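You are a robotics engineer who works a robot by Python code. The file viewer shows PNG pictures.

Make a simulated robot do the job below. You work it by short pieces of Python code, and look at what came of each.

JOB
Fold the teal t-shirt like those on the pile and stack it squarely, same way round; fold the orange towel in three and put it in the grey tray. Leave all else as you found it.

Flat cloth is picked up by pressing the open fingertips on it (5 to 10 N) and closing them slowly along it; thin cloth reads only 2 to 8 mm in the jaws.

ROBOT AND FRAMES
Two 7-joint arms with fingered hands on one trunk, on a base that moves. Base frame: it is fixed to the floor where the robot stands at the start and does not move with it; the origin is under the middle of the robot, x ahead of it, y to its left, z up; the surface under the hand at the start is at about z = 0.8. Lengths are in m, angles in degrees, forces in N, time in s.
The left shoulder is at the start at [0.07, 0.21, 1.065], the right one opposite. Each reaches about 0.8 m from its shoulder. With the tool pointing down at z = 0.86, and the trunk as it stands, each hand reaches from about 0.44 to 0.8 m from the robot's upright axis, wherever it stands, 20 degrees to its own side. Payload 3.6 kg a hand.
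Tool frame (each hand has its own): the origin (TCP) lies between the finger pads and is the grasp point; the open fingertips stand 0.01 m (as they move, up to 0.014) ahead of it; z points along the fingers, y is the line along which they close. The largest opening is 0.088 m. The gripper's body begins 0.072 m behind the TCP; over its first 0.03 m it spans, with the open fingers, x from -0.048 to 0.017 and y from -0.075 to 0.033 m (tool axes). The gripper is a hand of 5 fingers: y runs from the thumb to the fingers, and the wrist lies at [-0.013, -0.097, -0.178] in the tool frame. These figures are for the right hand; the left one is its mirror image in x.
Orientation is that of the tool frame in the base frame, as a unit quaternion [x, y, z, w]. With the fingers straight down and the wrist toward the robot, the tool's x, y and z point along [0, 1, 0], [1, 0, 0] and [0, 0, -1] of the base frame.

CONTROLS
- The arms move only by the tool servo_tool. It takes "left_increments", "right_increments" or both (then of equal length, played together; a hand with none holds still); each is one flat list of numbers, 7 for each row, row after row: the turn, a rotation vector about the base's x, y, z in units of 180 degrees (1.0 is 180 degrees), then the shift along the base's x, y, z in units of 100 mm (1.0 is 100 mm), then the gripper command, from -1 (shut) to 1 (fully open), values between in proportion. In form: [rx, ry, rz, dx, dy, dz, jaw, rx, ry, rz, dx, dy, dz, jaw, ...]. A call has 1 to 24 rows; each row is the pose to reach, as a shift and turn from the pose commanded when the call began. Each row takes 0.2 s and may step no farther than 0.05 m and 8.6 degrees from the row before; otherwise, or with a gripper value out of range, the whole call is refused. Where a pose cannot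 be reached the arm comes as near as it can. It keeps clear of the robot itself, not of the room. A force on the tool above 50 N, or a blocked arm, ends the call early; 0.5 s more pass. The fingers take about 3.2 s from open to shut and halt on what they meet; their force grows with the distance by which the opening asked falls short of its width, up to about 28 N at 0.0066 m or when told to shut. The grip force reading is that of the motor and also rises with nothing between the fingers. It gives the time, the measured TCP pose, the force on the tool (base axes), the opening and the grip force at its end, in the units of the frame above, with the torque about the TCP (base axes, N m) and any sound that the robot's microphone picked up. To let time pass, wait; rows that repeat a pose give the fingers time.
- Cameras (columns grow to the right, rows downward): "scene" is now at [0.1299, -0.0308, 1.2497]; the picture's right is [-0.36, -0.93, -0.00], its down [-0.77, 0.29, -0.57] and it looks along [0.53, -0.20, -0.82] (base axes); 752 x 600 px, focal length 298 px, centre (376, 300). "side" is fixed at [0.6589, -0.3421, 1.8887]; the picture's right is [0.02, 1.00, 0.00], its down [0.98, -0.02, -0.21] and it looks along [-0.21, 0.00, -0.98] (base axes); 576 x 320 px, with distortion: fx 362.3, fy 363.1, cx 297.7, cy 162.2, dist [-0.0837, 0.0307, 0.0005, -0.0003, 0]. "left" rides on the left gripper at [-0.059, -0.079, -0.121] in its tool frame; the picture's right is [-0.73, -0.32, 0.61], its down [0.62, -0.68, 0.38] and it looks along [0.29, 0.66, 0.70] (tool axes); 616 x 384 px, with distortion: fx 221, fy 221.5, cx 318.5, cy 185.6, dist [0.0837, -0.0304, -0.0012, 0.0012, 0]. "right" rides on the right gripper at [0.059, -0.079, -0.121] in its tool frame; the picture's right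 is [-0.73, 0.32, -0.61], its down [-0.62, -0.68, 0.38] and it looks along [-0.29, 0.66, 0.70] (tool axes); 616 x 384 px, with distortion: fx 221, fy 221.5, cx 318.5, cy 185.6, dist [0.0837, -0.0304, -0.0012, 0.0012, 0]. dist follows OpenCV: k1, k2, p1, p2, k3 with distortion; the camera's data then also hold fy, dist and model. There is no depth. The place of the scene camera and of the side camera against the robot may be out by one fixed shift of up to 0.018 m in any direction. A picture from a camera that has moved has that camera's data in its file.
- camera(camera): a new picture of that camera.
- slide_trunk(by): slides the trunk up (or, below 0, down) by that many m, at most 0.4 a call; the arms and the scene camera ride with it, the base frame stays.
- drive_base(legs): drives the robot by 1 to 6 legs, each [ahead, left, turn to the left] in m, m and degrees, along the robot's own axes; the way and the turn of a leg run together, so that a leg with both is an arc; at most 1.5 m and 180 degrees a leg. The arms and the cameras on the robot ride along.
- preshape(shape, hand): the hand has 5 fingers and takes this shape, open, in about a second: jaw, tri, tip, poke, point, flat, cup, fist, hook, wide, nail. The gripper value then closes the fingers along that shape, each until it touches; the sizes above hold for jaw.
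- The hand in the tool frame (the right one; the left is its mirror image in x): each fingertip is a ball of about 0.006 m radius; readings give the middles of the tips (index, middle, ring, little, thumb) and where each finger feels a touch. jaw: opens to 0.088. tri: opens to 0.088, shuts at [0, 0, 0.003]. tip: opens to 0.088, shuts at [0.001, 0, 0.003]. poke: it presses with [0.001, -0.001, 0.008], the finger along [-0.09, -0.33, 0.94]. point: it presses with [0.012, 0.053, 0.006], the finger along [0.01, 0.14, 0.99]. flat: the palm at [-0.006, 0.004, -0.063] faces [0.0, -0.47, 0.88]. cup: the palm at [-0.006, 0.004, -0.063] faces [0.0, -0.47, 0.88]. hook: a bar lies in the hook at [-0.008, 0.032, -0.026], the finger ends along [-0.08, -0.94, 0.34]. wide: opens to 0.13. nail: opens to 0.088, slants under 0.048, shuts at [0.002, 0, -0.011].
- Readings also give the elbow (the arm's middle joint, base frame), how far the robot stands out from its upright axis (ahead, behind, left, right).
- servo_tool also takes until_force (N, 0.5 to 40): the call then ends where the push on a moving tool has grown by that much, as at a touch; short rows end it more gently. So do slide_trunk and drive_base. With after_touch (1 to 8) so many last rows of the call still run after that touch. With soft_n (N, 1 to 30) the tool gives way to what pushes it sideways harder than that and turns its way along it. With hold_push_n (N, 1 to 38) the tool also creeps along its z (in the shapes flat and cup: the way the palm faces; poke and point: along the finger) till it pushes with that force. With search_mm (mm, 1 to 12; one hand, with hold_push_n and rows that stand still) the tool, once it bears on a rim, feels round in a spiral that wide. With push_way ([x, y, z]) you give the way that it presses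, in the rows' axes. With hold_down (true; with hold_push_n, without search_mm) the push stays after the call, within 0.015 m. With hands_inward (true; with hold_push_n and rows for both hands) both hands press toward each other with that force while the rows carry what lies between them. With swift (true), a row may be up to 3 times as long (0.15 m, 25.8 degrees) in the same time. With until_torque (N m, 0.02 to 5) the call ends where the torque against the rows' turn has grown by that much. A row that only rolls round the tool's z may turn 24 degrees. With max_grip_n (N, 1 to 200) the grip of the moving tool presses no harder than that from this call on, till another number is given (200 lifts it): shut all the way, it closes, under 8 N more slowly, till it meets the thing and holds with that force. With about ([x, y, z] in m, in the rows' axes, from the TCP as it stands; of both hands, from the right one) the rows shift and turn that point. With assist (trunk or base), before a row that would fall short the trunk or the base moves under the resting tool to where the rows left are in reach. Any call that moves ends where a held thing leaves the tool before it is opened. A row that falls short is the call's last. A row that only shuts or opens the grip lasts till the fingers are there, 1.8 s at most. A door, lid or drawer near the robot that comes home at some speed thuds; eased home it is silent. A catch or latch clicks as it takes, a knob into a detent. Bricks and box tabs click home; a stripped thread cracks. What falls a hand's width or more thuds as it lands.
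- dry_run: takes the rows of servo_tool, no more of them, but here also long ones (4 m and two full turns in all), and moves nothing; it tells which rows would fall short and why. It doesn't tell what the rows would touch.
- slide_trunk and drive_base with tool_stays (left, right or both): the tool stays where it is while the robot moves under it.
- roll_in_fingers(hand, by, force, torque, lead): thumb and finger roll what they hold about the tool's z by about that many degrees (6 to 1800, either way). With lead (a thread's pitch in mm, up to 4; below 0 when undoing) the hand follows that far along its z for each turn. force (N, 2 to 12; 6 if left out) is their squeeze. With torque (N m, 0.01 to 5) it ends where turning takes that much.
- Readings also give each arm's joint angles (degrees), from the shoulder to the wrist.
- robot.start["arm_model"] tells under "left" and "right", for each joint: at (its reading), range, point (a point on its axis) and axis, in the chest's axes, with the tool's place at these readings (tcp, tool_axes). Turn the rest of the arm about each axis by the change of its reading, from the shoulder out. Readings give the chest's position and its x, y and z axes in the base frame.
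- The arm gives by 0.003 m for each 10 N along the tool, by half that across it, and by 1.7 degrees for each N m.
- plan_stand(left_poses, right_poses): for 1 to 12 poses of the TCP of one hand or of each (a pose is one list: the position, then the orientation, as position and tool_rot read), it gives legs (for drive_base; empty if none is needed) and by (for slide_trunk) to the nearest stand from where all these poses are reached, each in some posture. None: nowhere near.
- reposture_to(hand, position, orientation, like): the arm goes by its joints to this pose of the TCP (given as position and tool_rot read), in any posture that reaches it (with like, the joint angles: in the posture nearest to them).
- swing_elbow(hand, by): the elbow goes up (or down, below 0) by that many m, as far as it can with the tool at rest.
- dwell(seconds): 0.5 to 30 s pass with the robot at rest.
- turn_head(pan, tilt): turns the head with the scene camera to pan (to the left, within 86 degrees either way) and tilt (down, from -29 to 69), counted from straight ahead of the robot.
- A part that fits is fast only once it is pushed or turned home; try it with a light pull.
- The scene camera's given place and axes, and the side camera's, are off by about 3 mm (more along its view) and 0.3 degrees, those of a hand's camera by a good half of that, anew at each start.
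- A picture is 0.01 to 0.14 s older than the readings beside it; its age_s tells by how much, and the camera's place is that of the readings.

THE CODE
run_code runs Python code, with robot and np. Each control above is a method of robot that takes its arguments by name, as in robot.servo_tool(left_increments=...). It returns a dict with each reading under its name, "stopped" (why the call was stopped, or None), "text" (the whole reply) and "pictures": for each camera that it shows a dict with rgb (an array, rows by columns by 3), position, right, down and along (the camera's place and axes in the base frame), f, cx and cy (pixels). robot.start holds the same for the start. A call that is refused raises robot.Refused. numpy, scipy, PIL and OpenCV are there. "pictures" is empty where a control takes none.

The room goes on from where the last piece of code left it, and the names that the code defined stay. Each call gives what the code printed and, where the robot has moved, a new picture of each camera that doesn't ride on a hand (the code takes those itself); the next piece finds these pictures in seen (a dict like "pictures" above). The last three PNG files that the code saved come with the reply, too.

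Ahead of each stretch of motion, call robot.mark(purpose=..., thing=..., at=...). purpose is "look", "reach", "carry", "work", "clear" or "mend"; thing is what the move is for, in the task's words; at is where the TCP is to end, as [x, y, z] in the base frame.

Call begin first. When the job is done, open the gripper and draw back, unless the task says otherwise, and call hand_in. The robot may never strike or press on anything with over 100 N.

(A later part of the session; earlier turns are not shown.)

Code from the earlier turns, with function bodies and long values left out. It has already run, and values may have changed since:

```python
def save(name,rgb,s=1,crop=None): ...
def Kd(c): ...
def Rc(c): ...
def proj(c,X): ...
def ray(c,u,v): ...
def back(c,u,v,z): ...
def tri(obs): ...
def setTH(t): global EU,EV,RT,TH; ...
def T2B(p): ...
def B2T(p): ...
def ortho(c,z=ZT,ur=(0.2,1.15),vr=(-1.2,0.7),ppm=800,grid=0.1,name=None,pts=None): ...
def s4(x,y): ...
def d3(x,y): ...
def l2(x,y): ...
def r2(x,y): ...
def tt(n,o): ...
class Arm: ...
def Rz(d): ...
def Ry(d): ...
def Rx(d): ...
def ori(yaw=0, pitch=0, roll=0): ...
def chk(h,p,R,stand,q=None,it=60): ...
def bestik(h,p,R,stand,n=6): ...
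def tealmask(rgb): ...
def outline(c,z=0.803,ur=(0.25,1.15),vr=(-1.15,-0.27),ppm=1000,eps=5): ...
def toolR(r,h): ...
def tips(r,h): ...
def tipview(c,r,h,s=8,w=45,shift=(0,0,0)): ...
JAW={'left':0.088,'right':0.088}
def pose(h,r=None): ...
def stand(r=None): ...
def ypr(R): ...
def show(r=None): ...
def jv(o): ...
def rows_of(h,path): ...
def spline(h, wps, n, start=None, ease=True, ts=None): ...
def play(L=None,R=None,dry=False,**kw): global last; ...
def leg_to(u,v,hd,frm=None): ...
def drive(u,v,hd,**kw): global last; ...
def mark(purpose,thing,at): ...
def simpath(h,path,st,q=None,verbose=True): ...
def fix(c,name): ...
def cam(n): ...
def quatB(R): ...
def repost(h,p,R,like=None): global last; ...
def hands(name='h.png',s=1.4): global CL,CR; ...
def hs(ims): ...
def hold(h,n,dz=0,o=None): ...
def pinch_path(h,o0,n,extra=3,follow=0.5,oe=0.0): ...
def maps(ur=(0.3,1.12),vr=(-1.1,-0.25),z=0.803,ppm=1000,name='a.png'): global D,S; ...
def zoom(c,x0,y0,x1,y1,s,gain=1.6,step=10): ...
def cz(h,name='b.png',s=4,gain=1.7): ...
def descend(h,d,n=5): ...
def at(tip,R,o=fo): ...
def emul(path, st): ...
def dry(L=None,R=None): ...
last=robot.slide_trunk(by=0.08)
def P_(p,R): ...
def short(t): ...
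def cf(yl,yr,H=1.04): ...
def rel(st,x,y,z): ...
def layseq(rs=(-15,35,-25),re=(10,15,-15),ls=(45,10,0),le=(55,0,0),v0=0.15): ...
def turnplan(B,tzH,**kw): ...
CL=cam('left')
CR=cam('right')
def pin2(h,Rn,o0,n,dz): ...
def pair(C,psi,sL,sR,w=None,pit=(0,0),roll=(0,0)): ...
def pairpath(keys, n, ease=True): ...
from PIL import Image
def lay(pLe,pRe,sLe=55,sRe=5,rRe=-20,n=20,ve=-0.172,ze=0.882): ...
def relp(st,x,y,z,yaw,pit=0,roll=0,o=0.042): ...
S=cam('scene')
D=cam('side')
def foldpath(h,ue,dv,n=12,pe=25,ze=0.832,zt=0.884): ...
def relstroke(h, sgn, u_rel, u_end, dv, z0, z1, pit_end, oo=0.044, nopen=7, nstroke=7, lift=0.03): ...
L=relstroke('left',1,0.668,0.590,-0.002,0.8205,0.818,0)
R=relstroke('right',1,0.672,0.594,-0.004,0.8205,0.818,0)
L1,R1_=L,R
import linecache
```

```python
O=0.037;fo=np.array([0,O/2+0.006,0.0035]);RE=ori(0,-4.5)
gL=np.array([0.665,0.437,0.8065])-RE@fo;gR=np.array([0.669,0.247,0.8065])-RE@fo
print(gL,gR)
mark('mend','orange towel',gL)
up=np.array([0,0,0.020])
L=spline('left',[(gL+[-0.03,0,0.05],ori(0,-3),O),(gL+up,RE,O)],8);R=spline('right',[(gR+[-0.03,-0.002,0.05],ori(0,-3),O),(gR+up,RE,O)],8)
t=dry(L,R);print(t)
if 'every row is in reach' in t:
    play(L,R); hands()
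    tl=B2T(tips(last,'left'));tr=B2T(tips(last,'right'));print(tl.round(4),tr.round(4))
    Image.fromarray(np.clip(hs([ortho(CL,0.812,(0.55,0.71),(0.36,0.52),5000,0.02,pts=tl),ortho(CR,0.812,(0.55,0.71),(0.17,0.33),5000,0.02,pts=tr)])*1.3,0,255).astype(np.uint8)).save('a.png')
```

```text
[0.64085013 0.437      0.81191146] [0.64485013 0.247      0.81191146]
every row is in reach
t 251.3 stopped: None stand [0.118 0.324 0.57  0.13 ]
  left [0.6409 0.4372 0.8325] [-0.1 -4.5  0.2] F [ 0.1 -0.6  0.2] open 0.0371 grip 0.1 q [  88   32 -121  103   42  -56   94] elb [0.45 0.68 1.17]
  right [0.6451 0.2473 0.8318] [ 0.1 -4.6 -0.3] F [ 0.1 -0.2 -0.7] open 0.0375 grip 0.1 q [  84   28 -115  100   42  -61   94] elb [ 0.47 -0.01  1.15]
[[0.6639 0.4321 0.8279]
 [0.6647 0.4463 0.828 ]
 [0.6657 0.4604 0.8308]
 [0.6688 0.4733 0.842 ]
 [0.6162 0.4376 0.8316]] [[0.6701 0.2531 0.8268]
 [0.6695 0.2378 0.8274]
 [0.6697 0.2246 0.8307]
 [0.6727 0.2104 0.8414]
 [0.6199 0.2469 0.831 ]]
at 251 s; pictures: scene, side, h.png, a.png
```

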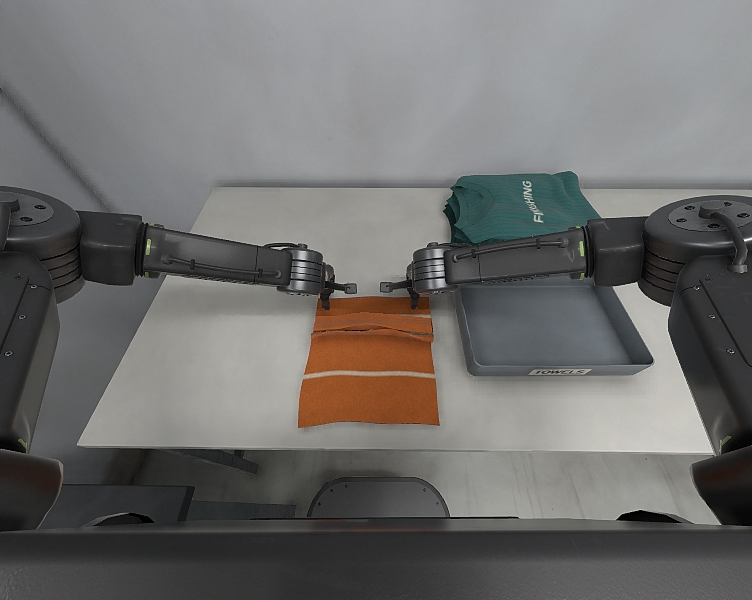

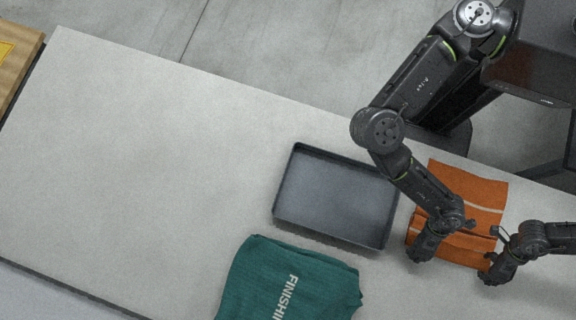

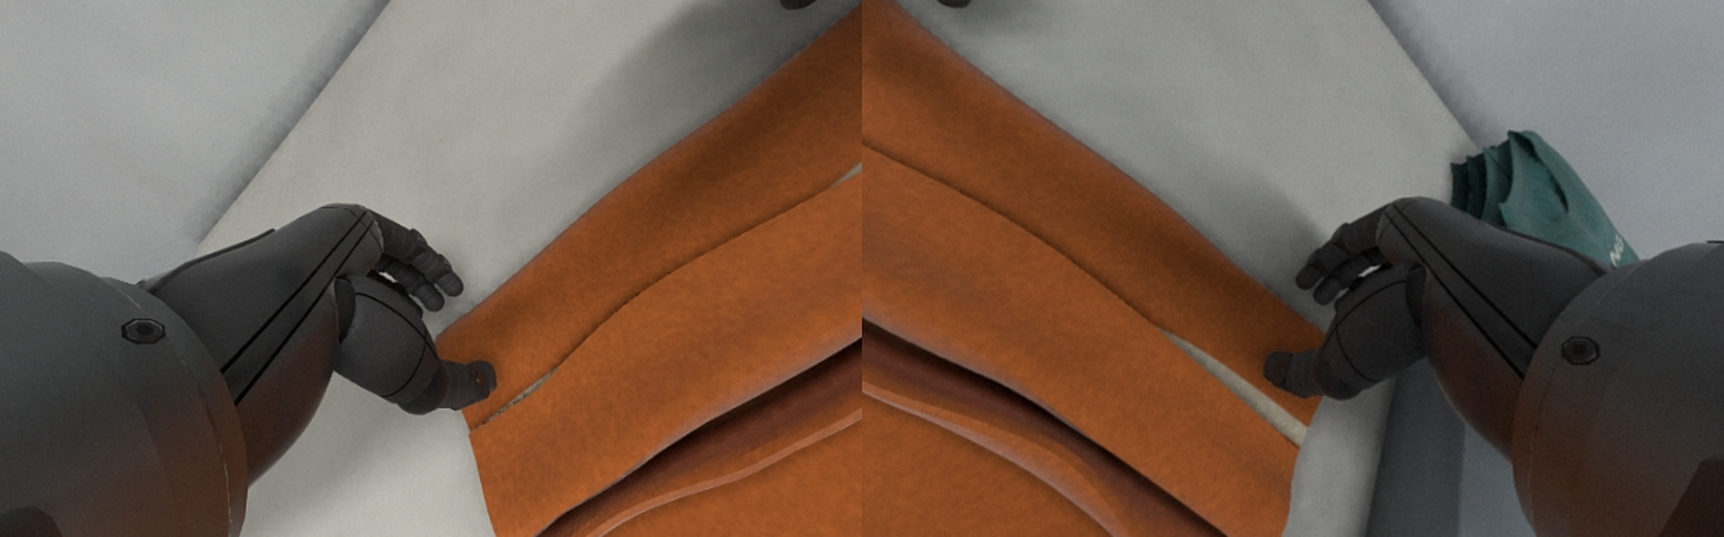

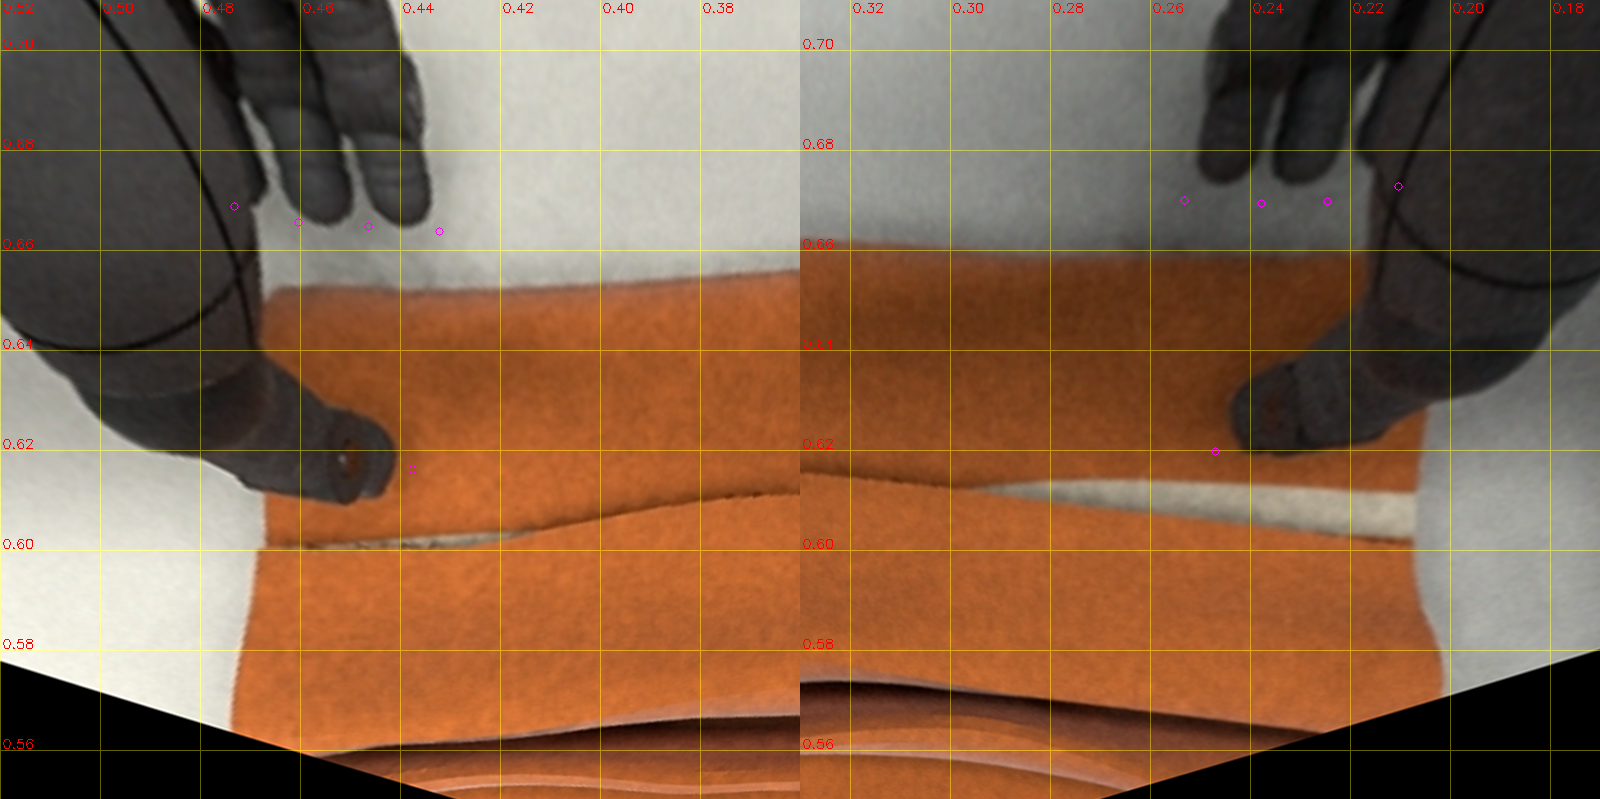

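```python
def desc2(h,d,n=6):
    p,R=pose(h);d=np.array(d)
    fs=[0.45,0.8,1]+[1]*(n-3)
    return [(p+d*f,R,JAW[h]) for f in fs]
play(desc2('left',[0,0,-0.0175]),desc2('right',[0,0,-0.017]),hold_push_n=7)
print(B2T(tips(last,'left'))[:,2].round(4),B2T(tips(last,'right'))[:,2].round(4))
zl,zr=pose('left')[0][2],pose('right')[0][2]
if max(zl,zr)<0.8145:
    play(pinch_path('left',O,10,3,-0.22),pinch_path('right',O,10,3,-0.22),hold_push_n=7,max_grip_n=18)
hands()
Image.fromarray(hs([cz('left',None),cz('right',None)])).save('b.png')
```

```text
t 253.2 stopped: None stand [0.118 0.324 0.57  0.13 ]
  left [0.6411 0.4367 0.8117] [-0.1 -4.4  0.1] F [-0.3  0.4  8.7] open 0.0376 grip 0.1 q [  85   31 -121  100   39  -54   95] elb [0.46 0.67 1.16]
  right [0.6454 0.2474 0.8122] [-0.1 -4.5 -0.1] F [ 1.5 -0.4  9.8] open 0.0369 grip 0.0 q [  81   28 -115   97   40  -59   94] elb [ 0.47 -0.    1.14]
   left_touch [[-0.0078, 0.0255, 0.0099], None, None, None, None]
   right_touch [[0.008, 0.0263, 0.0101], None, None, None, None]
[0.8071 0.8072 0.8101 0.8212 0.8119] [0.8069 0.8076 0.811  0.8217 0.8114]
t 258.2 stopped: None stand [0.118 0.324 0.57  0.13 ]
  left [0.6342 0.4363 0.8115] [-0.1 -4.3  0.1] F [1.6 0.5 6. ] open 0.0099 grip 18.3 q [  85   32 -121  102   38  -56   96] elb [0.45 0.68 1.16]
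  right [0.6382 0.2471 0.8116] [-0.1 -4.6 -0.2] F [ 2.1 -0.8  7.7] open 0.0068 grip 18.2 q [  81   28 -115   99   39  -60   95] elb [ 0.47 -0.01  1.14]
at 258 s; pictures: scene, side, h.png, b.png
```

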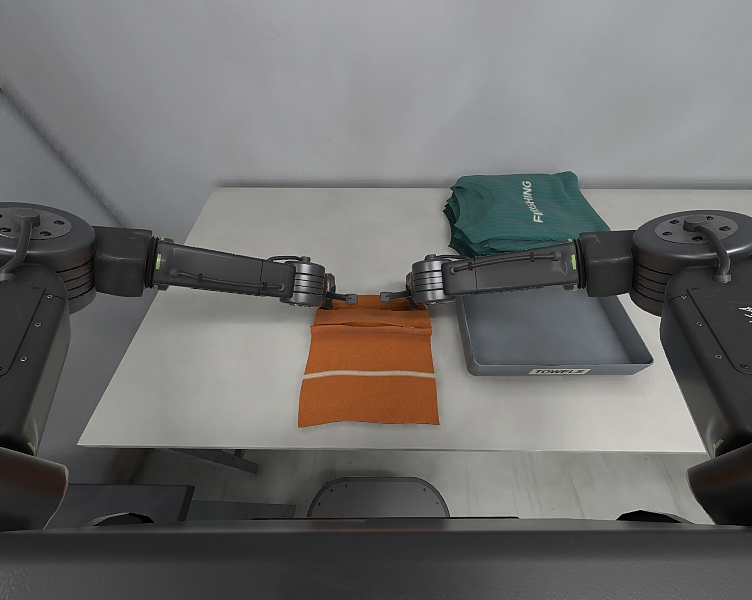

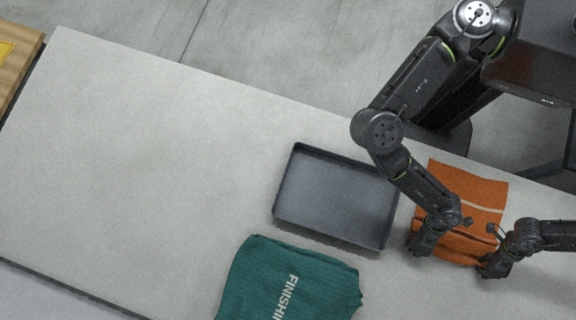

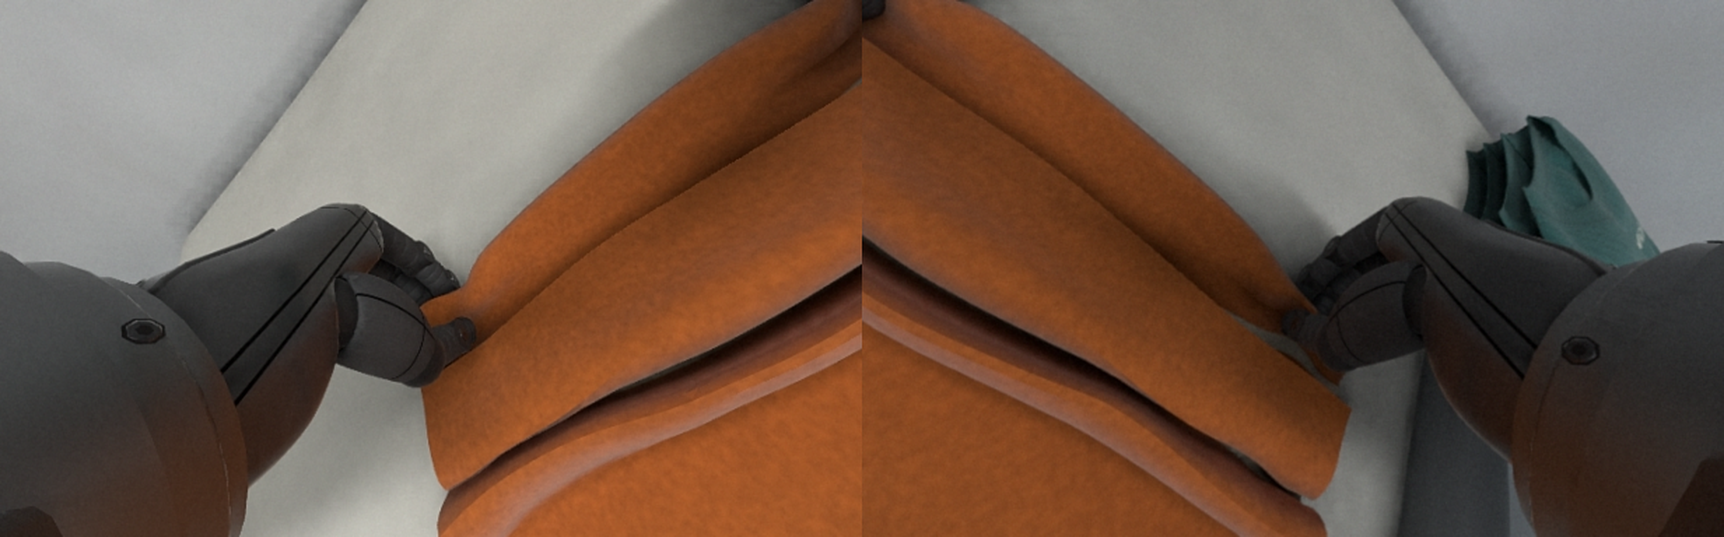

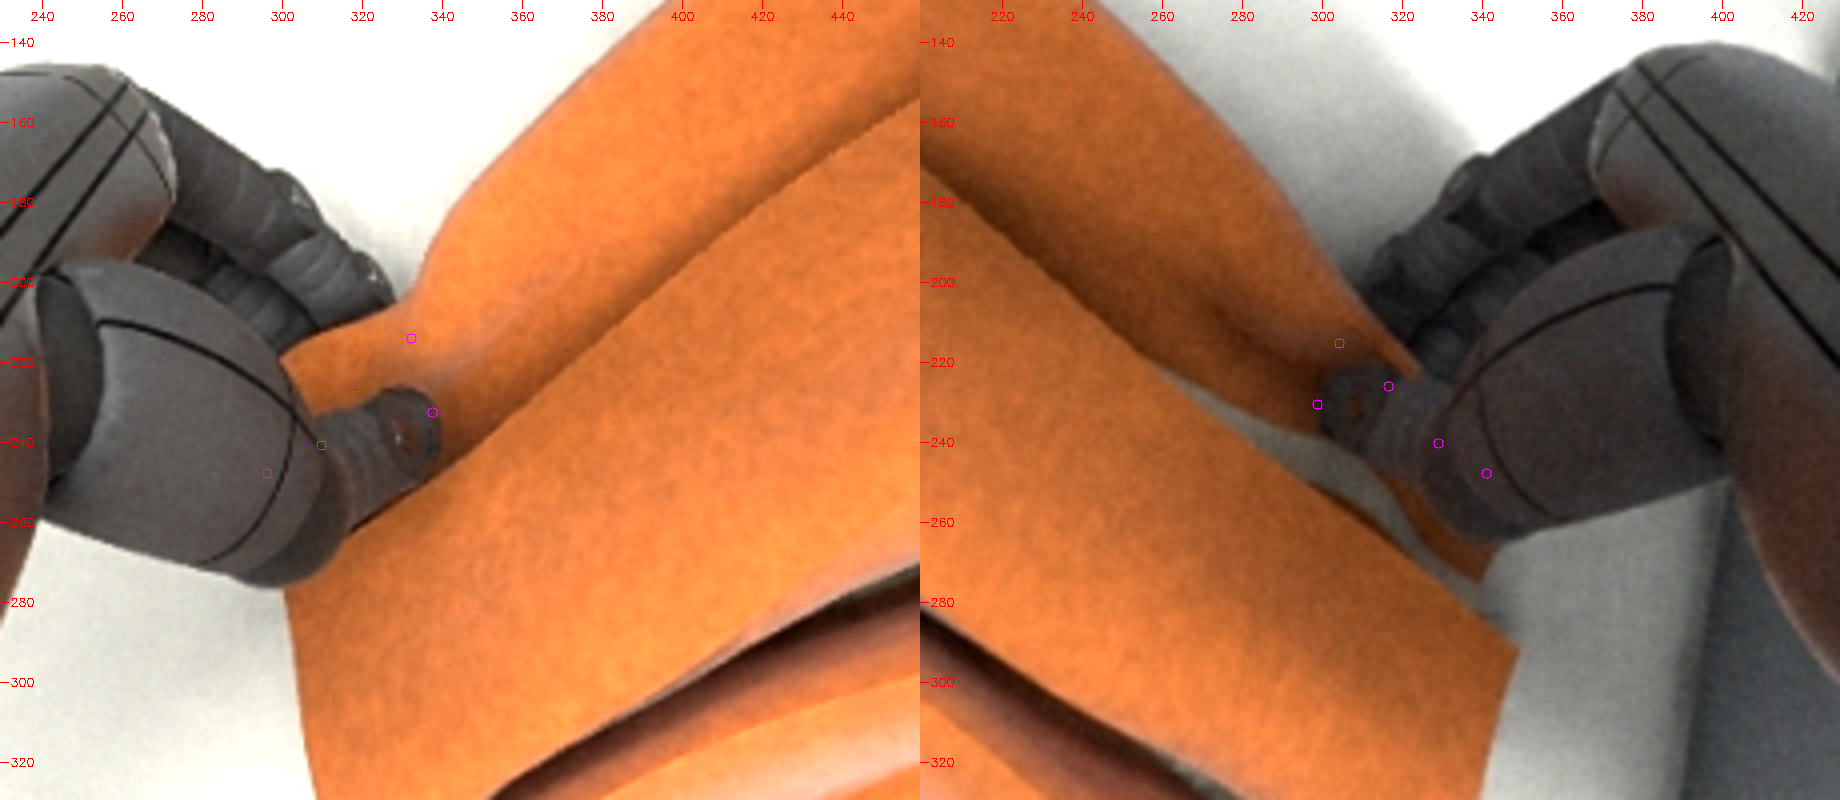

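```python
def path2(h,pts,n,**kw):
    p,R=pose(h)
    return spline(h,[(np.array([u+DU[h],p[1]+dv,z]),ori(0,pt),0.0) for u,dv,z,pt in pts],n,**kw)
DU={'left':-0.002,'right':0.002}
pts=[(0.652,0,0.852,-2),(0.698,0,0.918,3),(0.735,0,0.955,6),(0.720,0,0.972,8),(0.688,0,0.972,10)]
L=path2('left',pts,15);R=path2('right',pts,15)
mark('mend','orange towel',L[-1][0])
t=dry(L,R);print(t)
if 'every row is in reach' in t:
    play(L,R); hands()
    maps((0.35,0.85),(0.12,0.58),0.804,2000)
```

```text
every row is in reach
t 261.9 stopped: None stand [0.118 0.324 0.57  0.131]
  left [0.6854 0.4369 0.9691] [0.1 9.7 0.1] F [ 0.1 -0.3 -0.7] open 0.0065 grip 18.2 q [ 101   37 -115  111   40  -63   93] elb [0.44 0.7  1.23]
  right [0.69   0.2469 0.9679] [-0.   9.9 -0.1] F [-0.1  0.4 -0.5] open 0.0055 grip 18.3 q [  96   33 -109  108   40  -68   93] elb [ 0.46 -0.03  1.21]
at 263 s; pictures: scene, side, h.png, a.png
```

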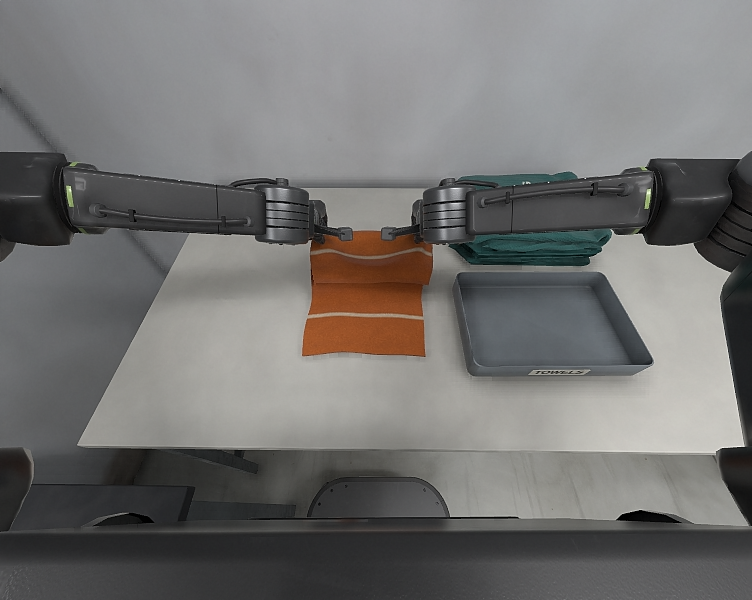

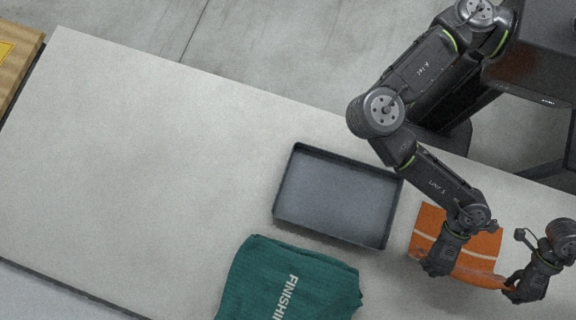

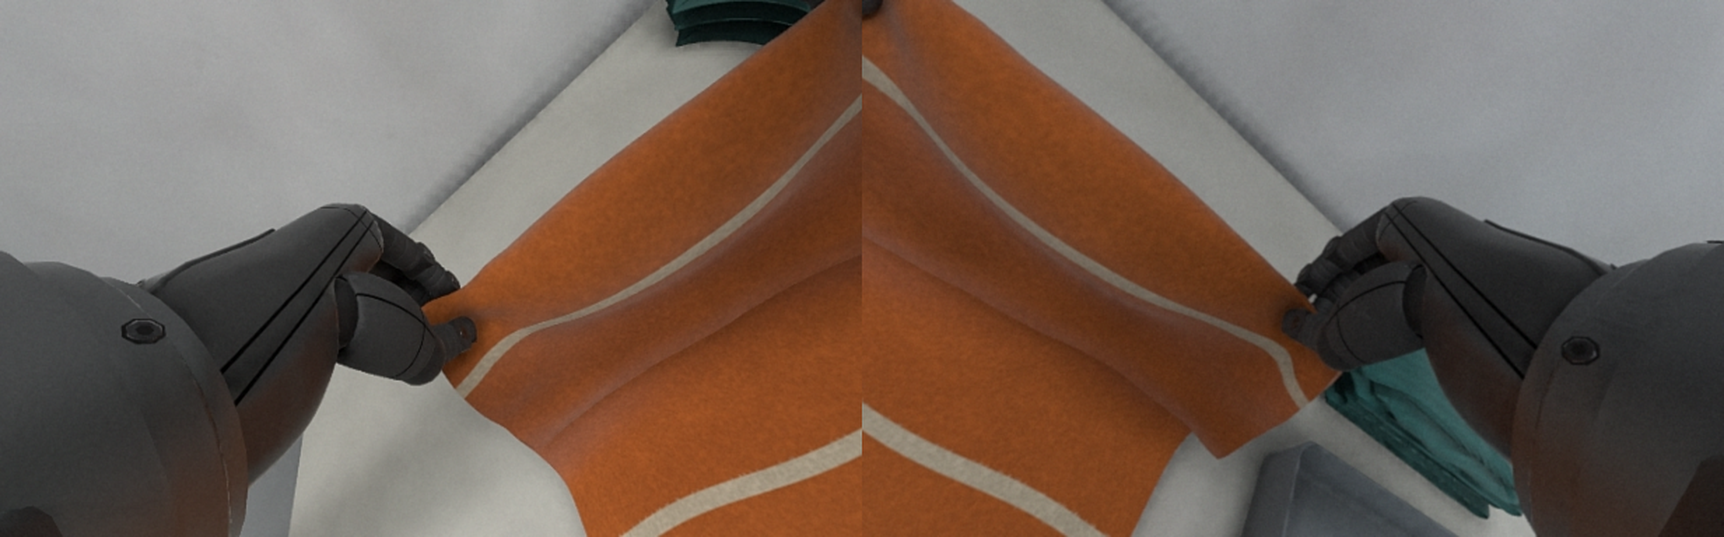

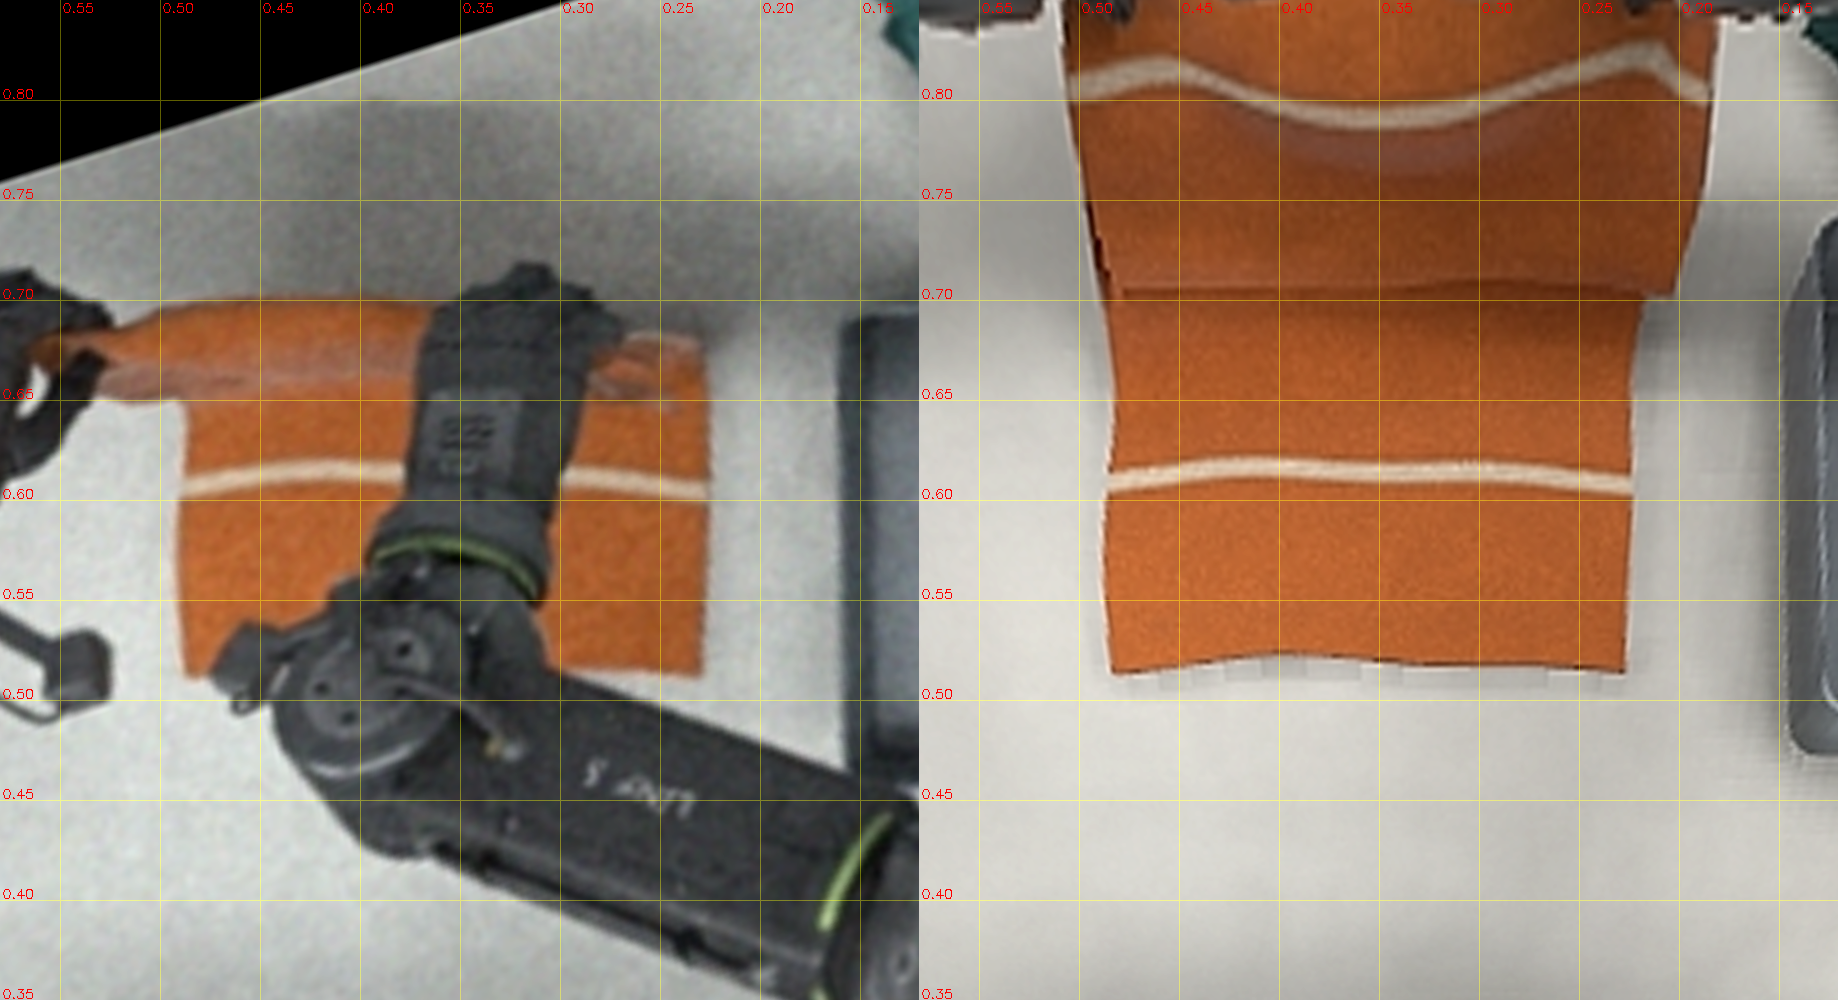

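```python
Image.fromarray(hs([zoom(S,290,215,450,365,6),zoom(D,400,190,530,310,7)]).astype(np.uint8)).save('z.png')
Image.fromarray(hs([zoom(CL,300,200,460,384,5),zoom(CR,180,200,340,384,5)]).astype(np.uint8)).save('z2.png')
tt('flap right',[(S,429,285),(CR,256.5,327)])
tt('flap left',[(S,314.5,283),(CL,386,321)])
tt('stripe right',[(S,433,254),(CR,316,290)])
tt('stripe left',[(S,311,254),(CL,329,283)])
```

```text
flap right [0.6555 0.2124 0.8642] [0.002 0.002]
flap left [0.6526 0.4637 0.8711] [0.001 0.001]
stripe right [0.6644 0.218  0.95  ] [0.0002 0.0002]
stripe left [0.6606 0.4572 0.9527] [0.0005 0.0005]
at 263 s; pictures: z.png, z2.png
```

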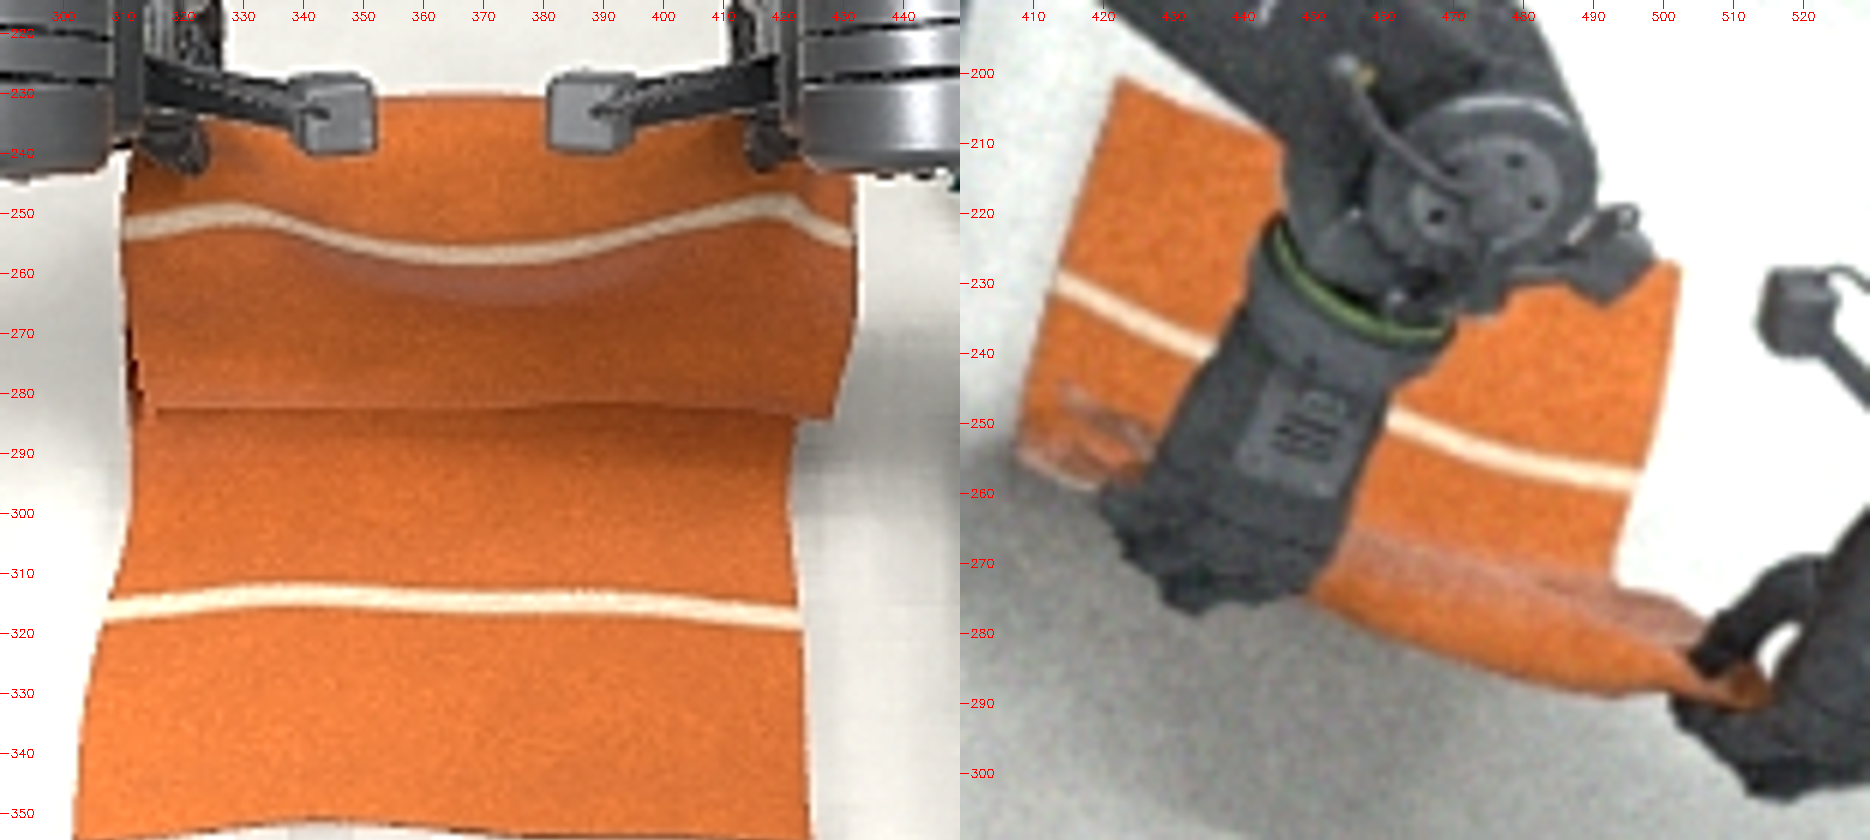

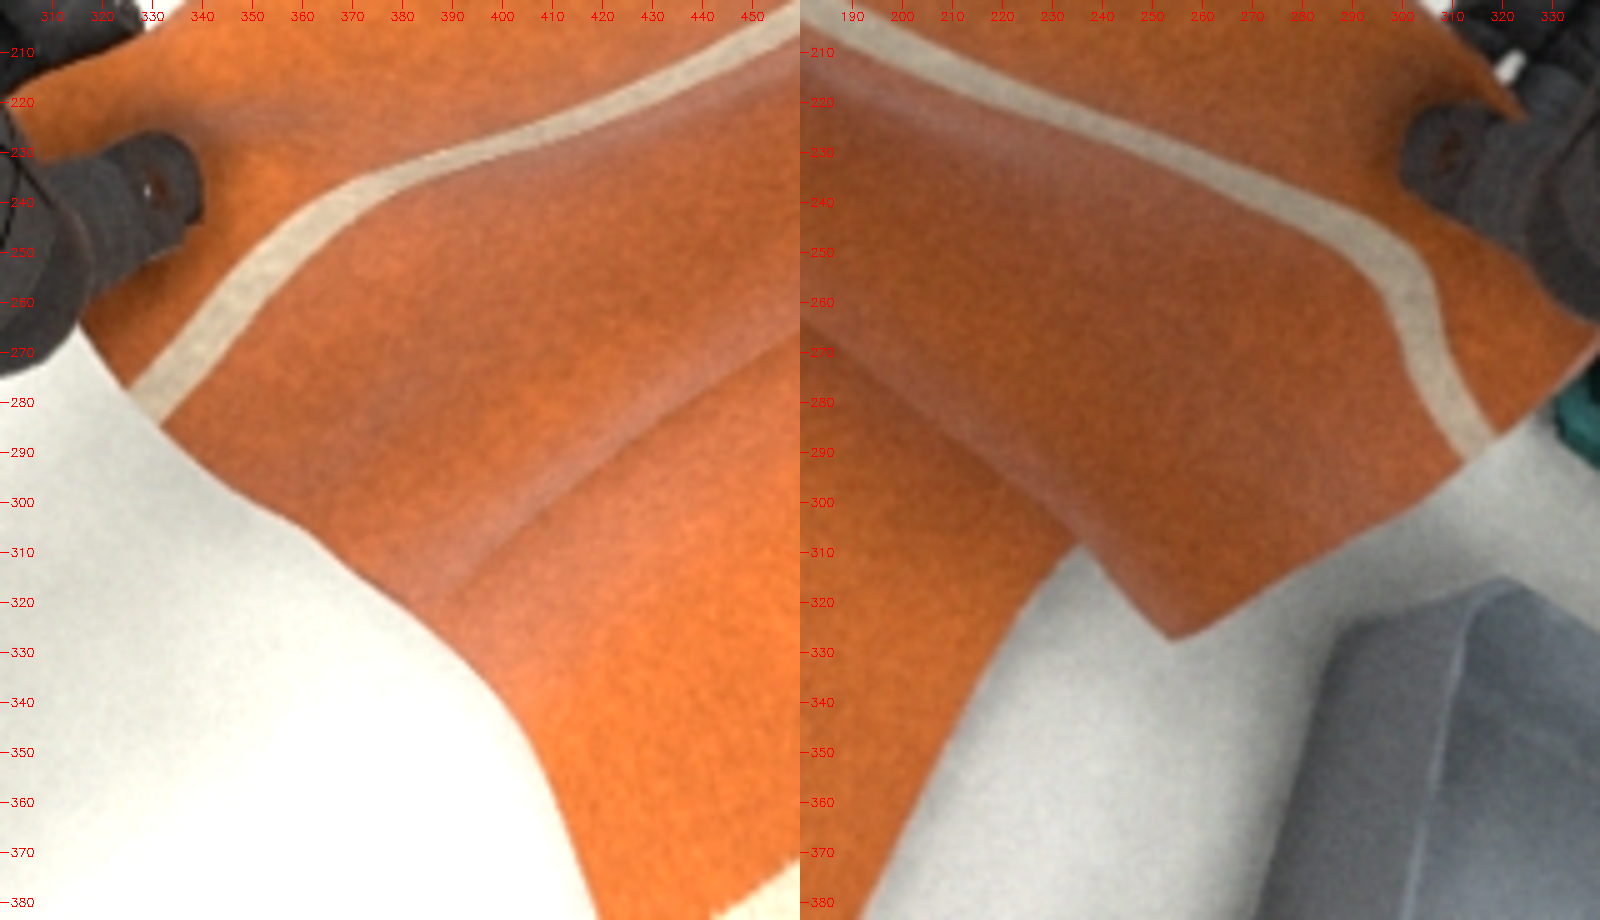

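```python
def path3(h,pts,du,dv,n,**kw):
    p,R=pose(h)
    return spline(h,[(np.array([u+du*f,p[1]+dv*g,z]),ori(0,pt),0.0) for u,z,pt,f,g in pts],n,**kw)
pts=[(0.692,0.937,19,0,0.5),(0.675,0.918,24,0.3,0.9),(0.64,0.905,27,0.7,1),(0.60,0.882,27,1,1),(0.568,0.854,26,1,1),(0.550,0.836,25,1,1)]
L=path3('left',pts,+0.005,0.016,15);R=path3('right',pts,-0.006,0.016,15)
mark('work','orange towel',L[-1][0])
t=dry(L,R);print(t)
```

```text
right hand would fall short: row 9, 10, 11, 12, 13, 14, 15 (row 9: joint 3, 6 at its end (1 is at the shoulder); short by 0.008 m and 0.0 degrees; another posture of the arm reaches the last pose; with assist the robot looks for a place from which the rows are in reach)
at 263 s; pictures: scene, side
```

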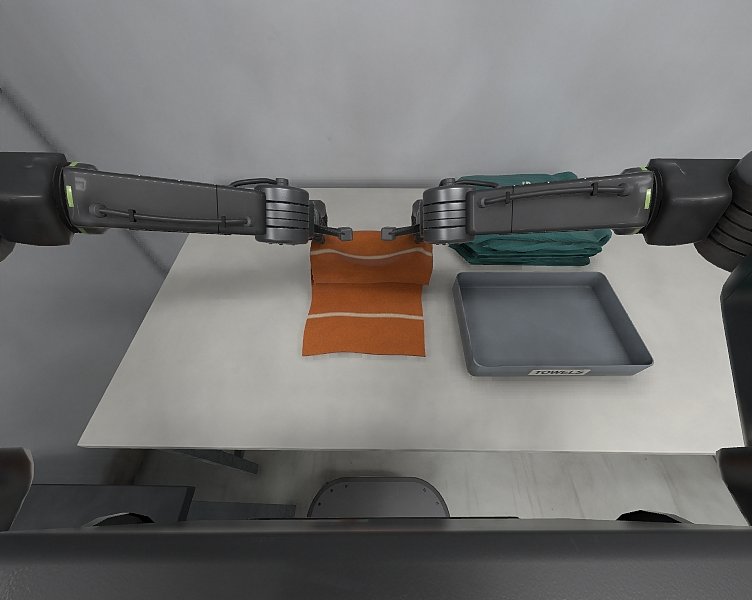

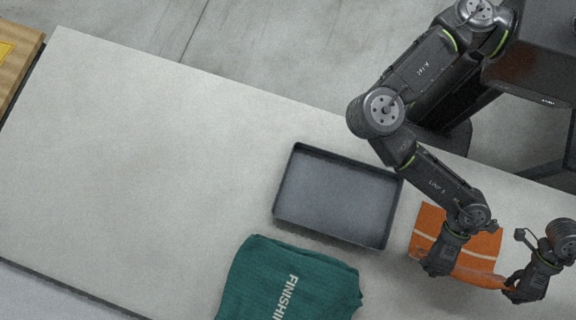

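```python
def path3(h,pts,du,dv,n,yaw=0,roll=0,**kw):
    p,R=pose(h)
    return spline(h,[(np.array([u+du*f,p[1]+dv*g,z]),ori(yaw*f,pt,roll*f),0.0) for u,z,pt,f,g in pts],n,**kw)
for yw,rl,pe in [(0,0,10),(8,0,15),(12,0,20),(0,10,20),(8,8,20),(8,8,15),(0,-8,20)]:
    pts=[(0.692,0.937,19,0,0.5),(0.675,0.918,24,0.3,0.9),(0.64,0.905,24,0.7,1),(0.60,0.882,(24+pe)/2,1,1),(0.568,0.854,pe+1,1,1),(0.550,0.836,pe,1,1)]
    L=path3('left',pts,+0.005,0.016,15,-yw,-rl);R=path3('right',pts,-0.006,0.016,15,yw,rl)
    ext=lambda P:P+[(P[-1][0]+[-0.02,0,0],P[-1][1],0.0),(P[-1][0]+[-0.035,0,0.01],P[-1][1],0.0)]
    print(yw,rl,pe,short(dry(ext(L),ext(R))))
```

```text
0 0 10 every row is in reach
8 0 15 every row is in reach
12 0 20 every row is in reach
0 10 20 every row is in reach
8 8 20 every row is in reach
8 8 15 every row is in reach
0 -8 20 right  row 11, 12, 13, 14, 15, 16, 17 (row 11: joint 3, 6 at its end
at 263 s; pictures: scene, side
```

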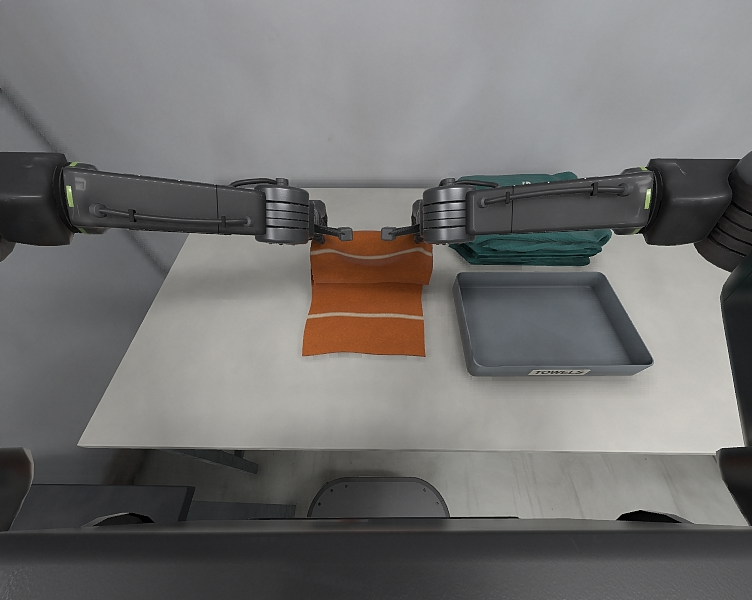

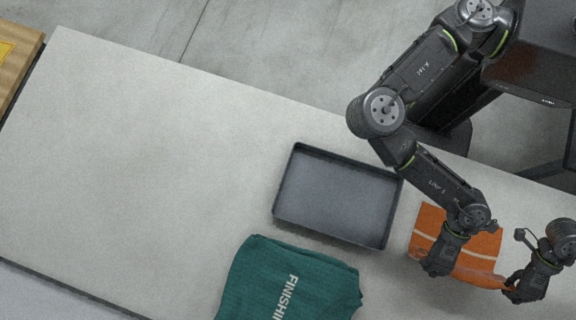

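```python
yw,rl,pe=8,7,20
pts=[(0.692,0.937,19,0,0.5),(0.675,0.918,24,0.3,0.9),(0.64,0.905,24,0.7,1),(0.60,0.882,22,1,1),(0.568,0.854,21,1,1),(0.550,0.836,pe,1,1)]
L=path3('left',pts,+0.005,0.016,16,-yw,-rl);R=path3('right',pts,-0.006,0.016,16,yw,rl)
t=dry(L,R);print(t)
if 'every row is in reach' in t:
    play(L,R); hands()
    maps((0.42,0.78),(0.15,0.55),0.812,2400)
```

```text
every row is in reach
t 266.5 stopped: None stand [0.118 0.324 0.57  0.129]
  left [0.5543 0.4529 0.8362] [-7.9 20.  -7.3] F [-0.2 -0.2 -0.6] open 0.006 grip 17.7 q [  73   51 -123  127  -15  -63  114] elb [0.38 0.76 1.12]
  right [0.5435 0.2632 0.8367] [ 8.1 20.   7. ] F [0.9 0.7 0. ] open 0.0052 grip 17.8 q [  70   38 -120  127  -11  -76  114] elb [ 0.43 -0.06  1.09]
at 266 s; pictures: scene, side, h.png, a.png
```

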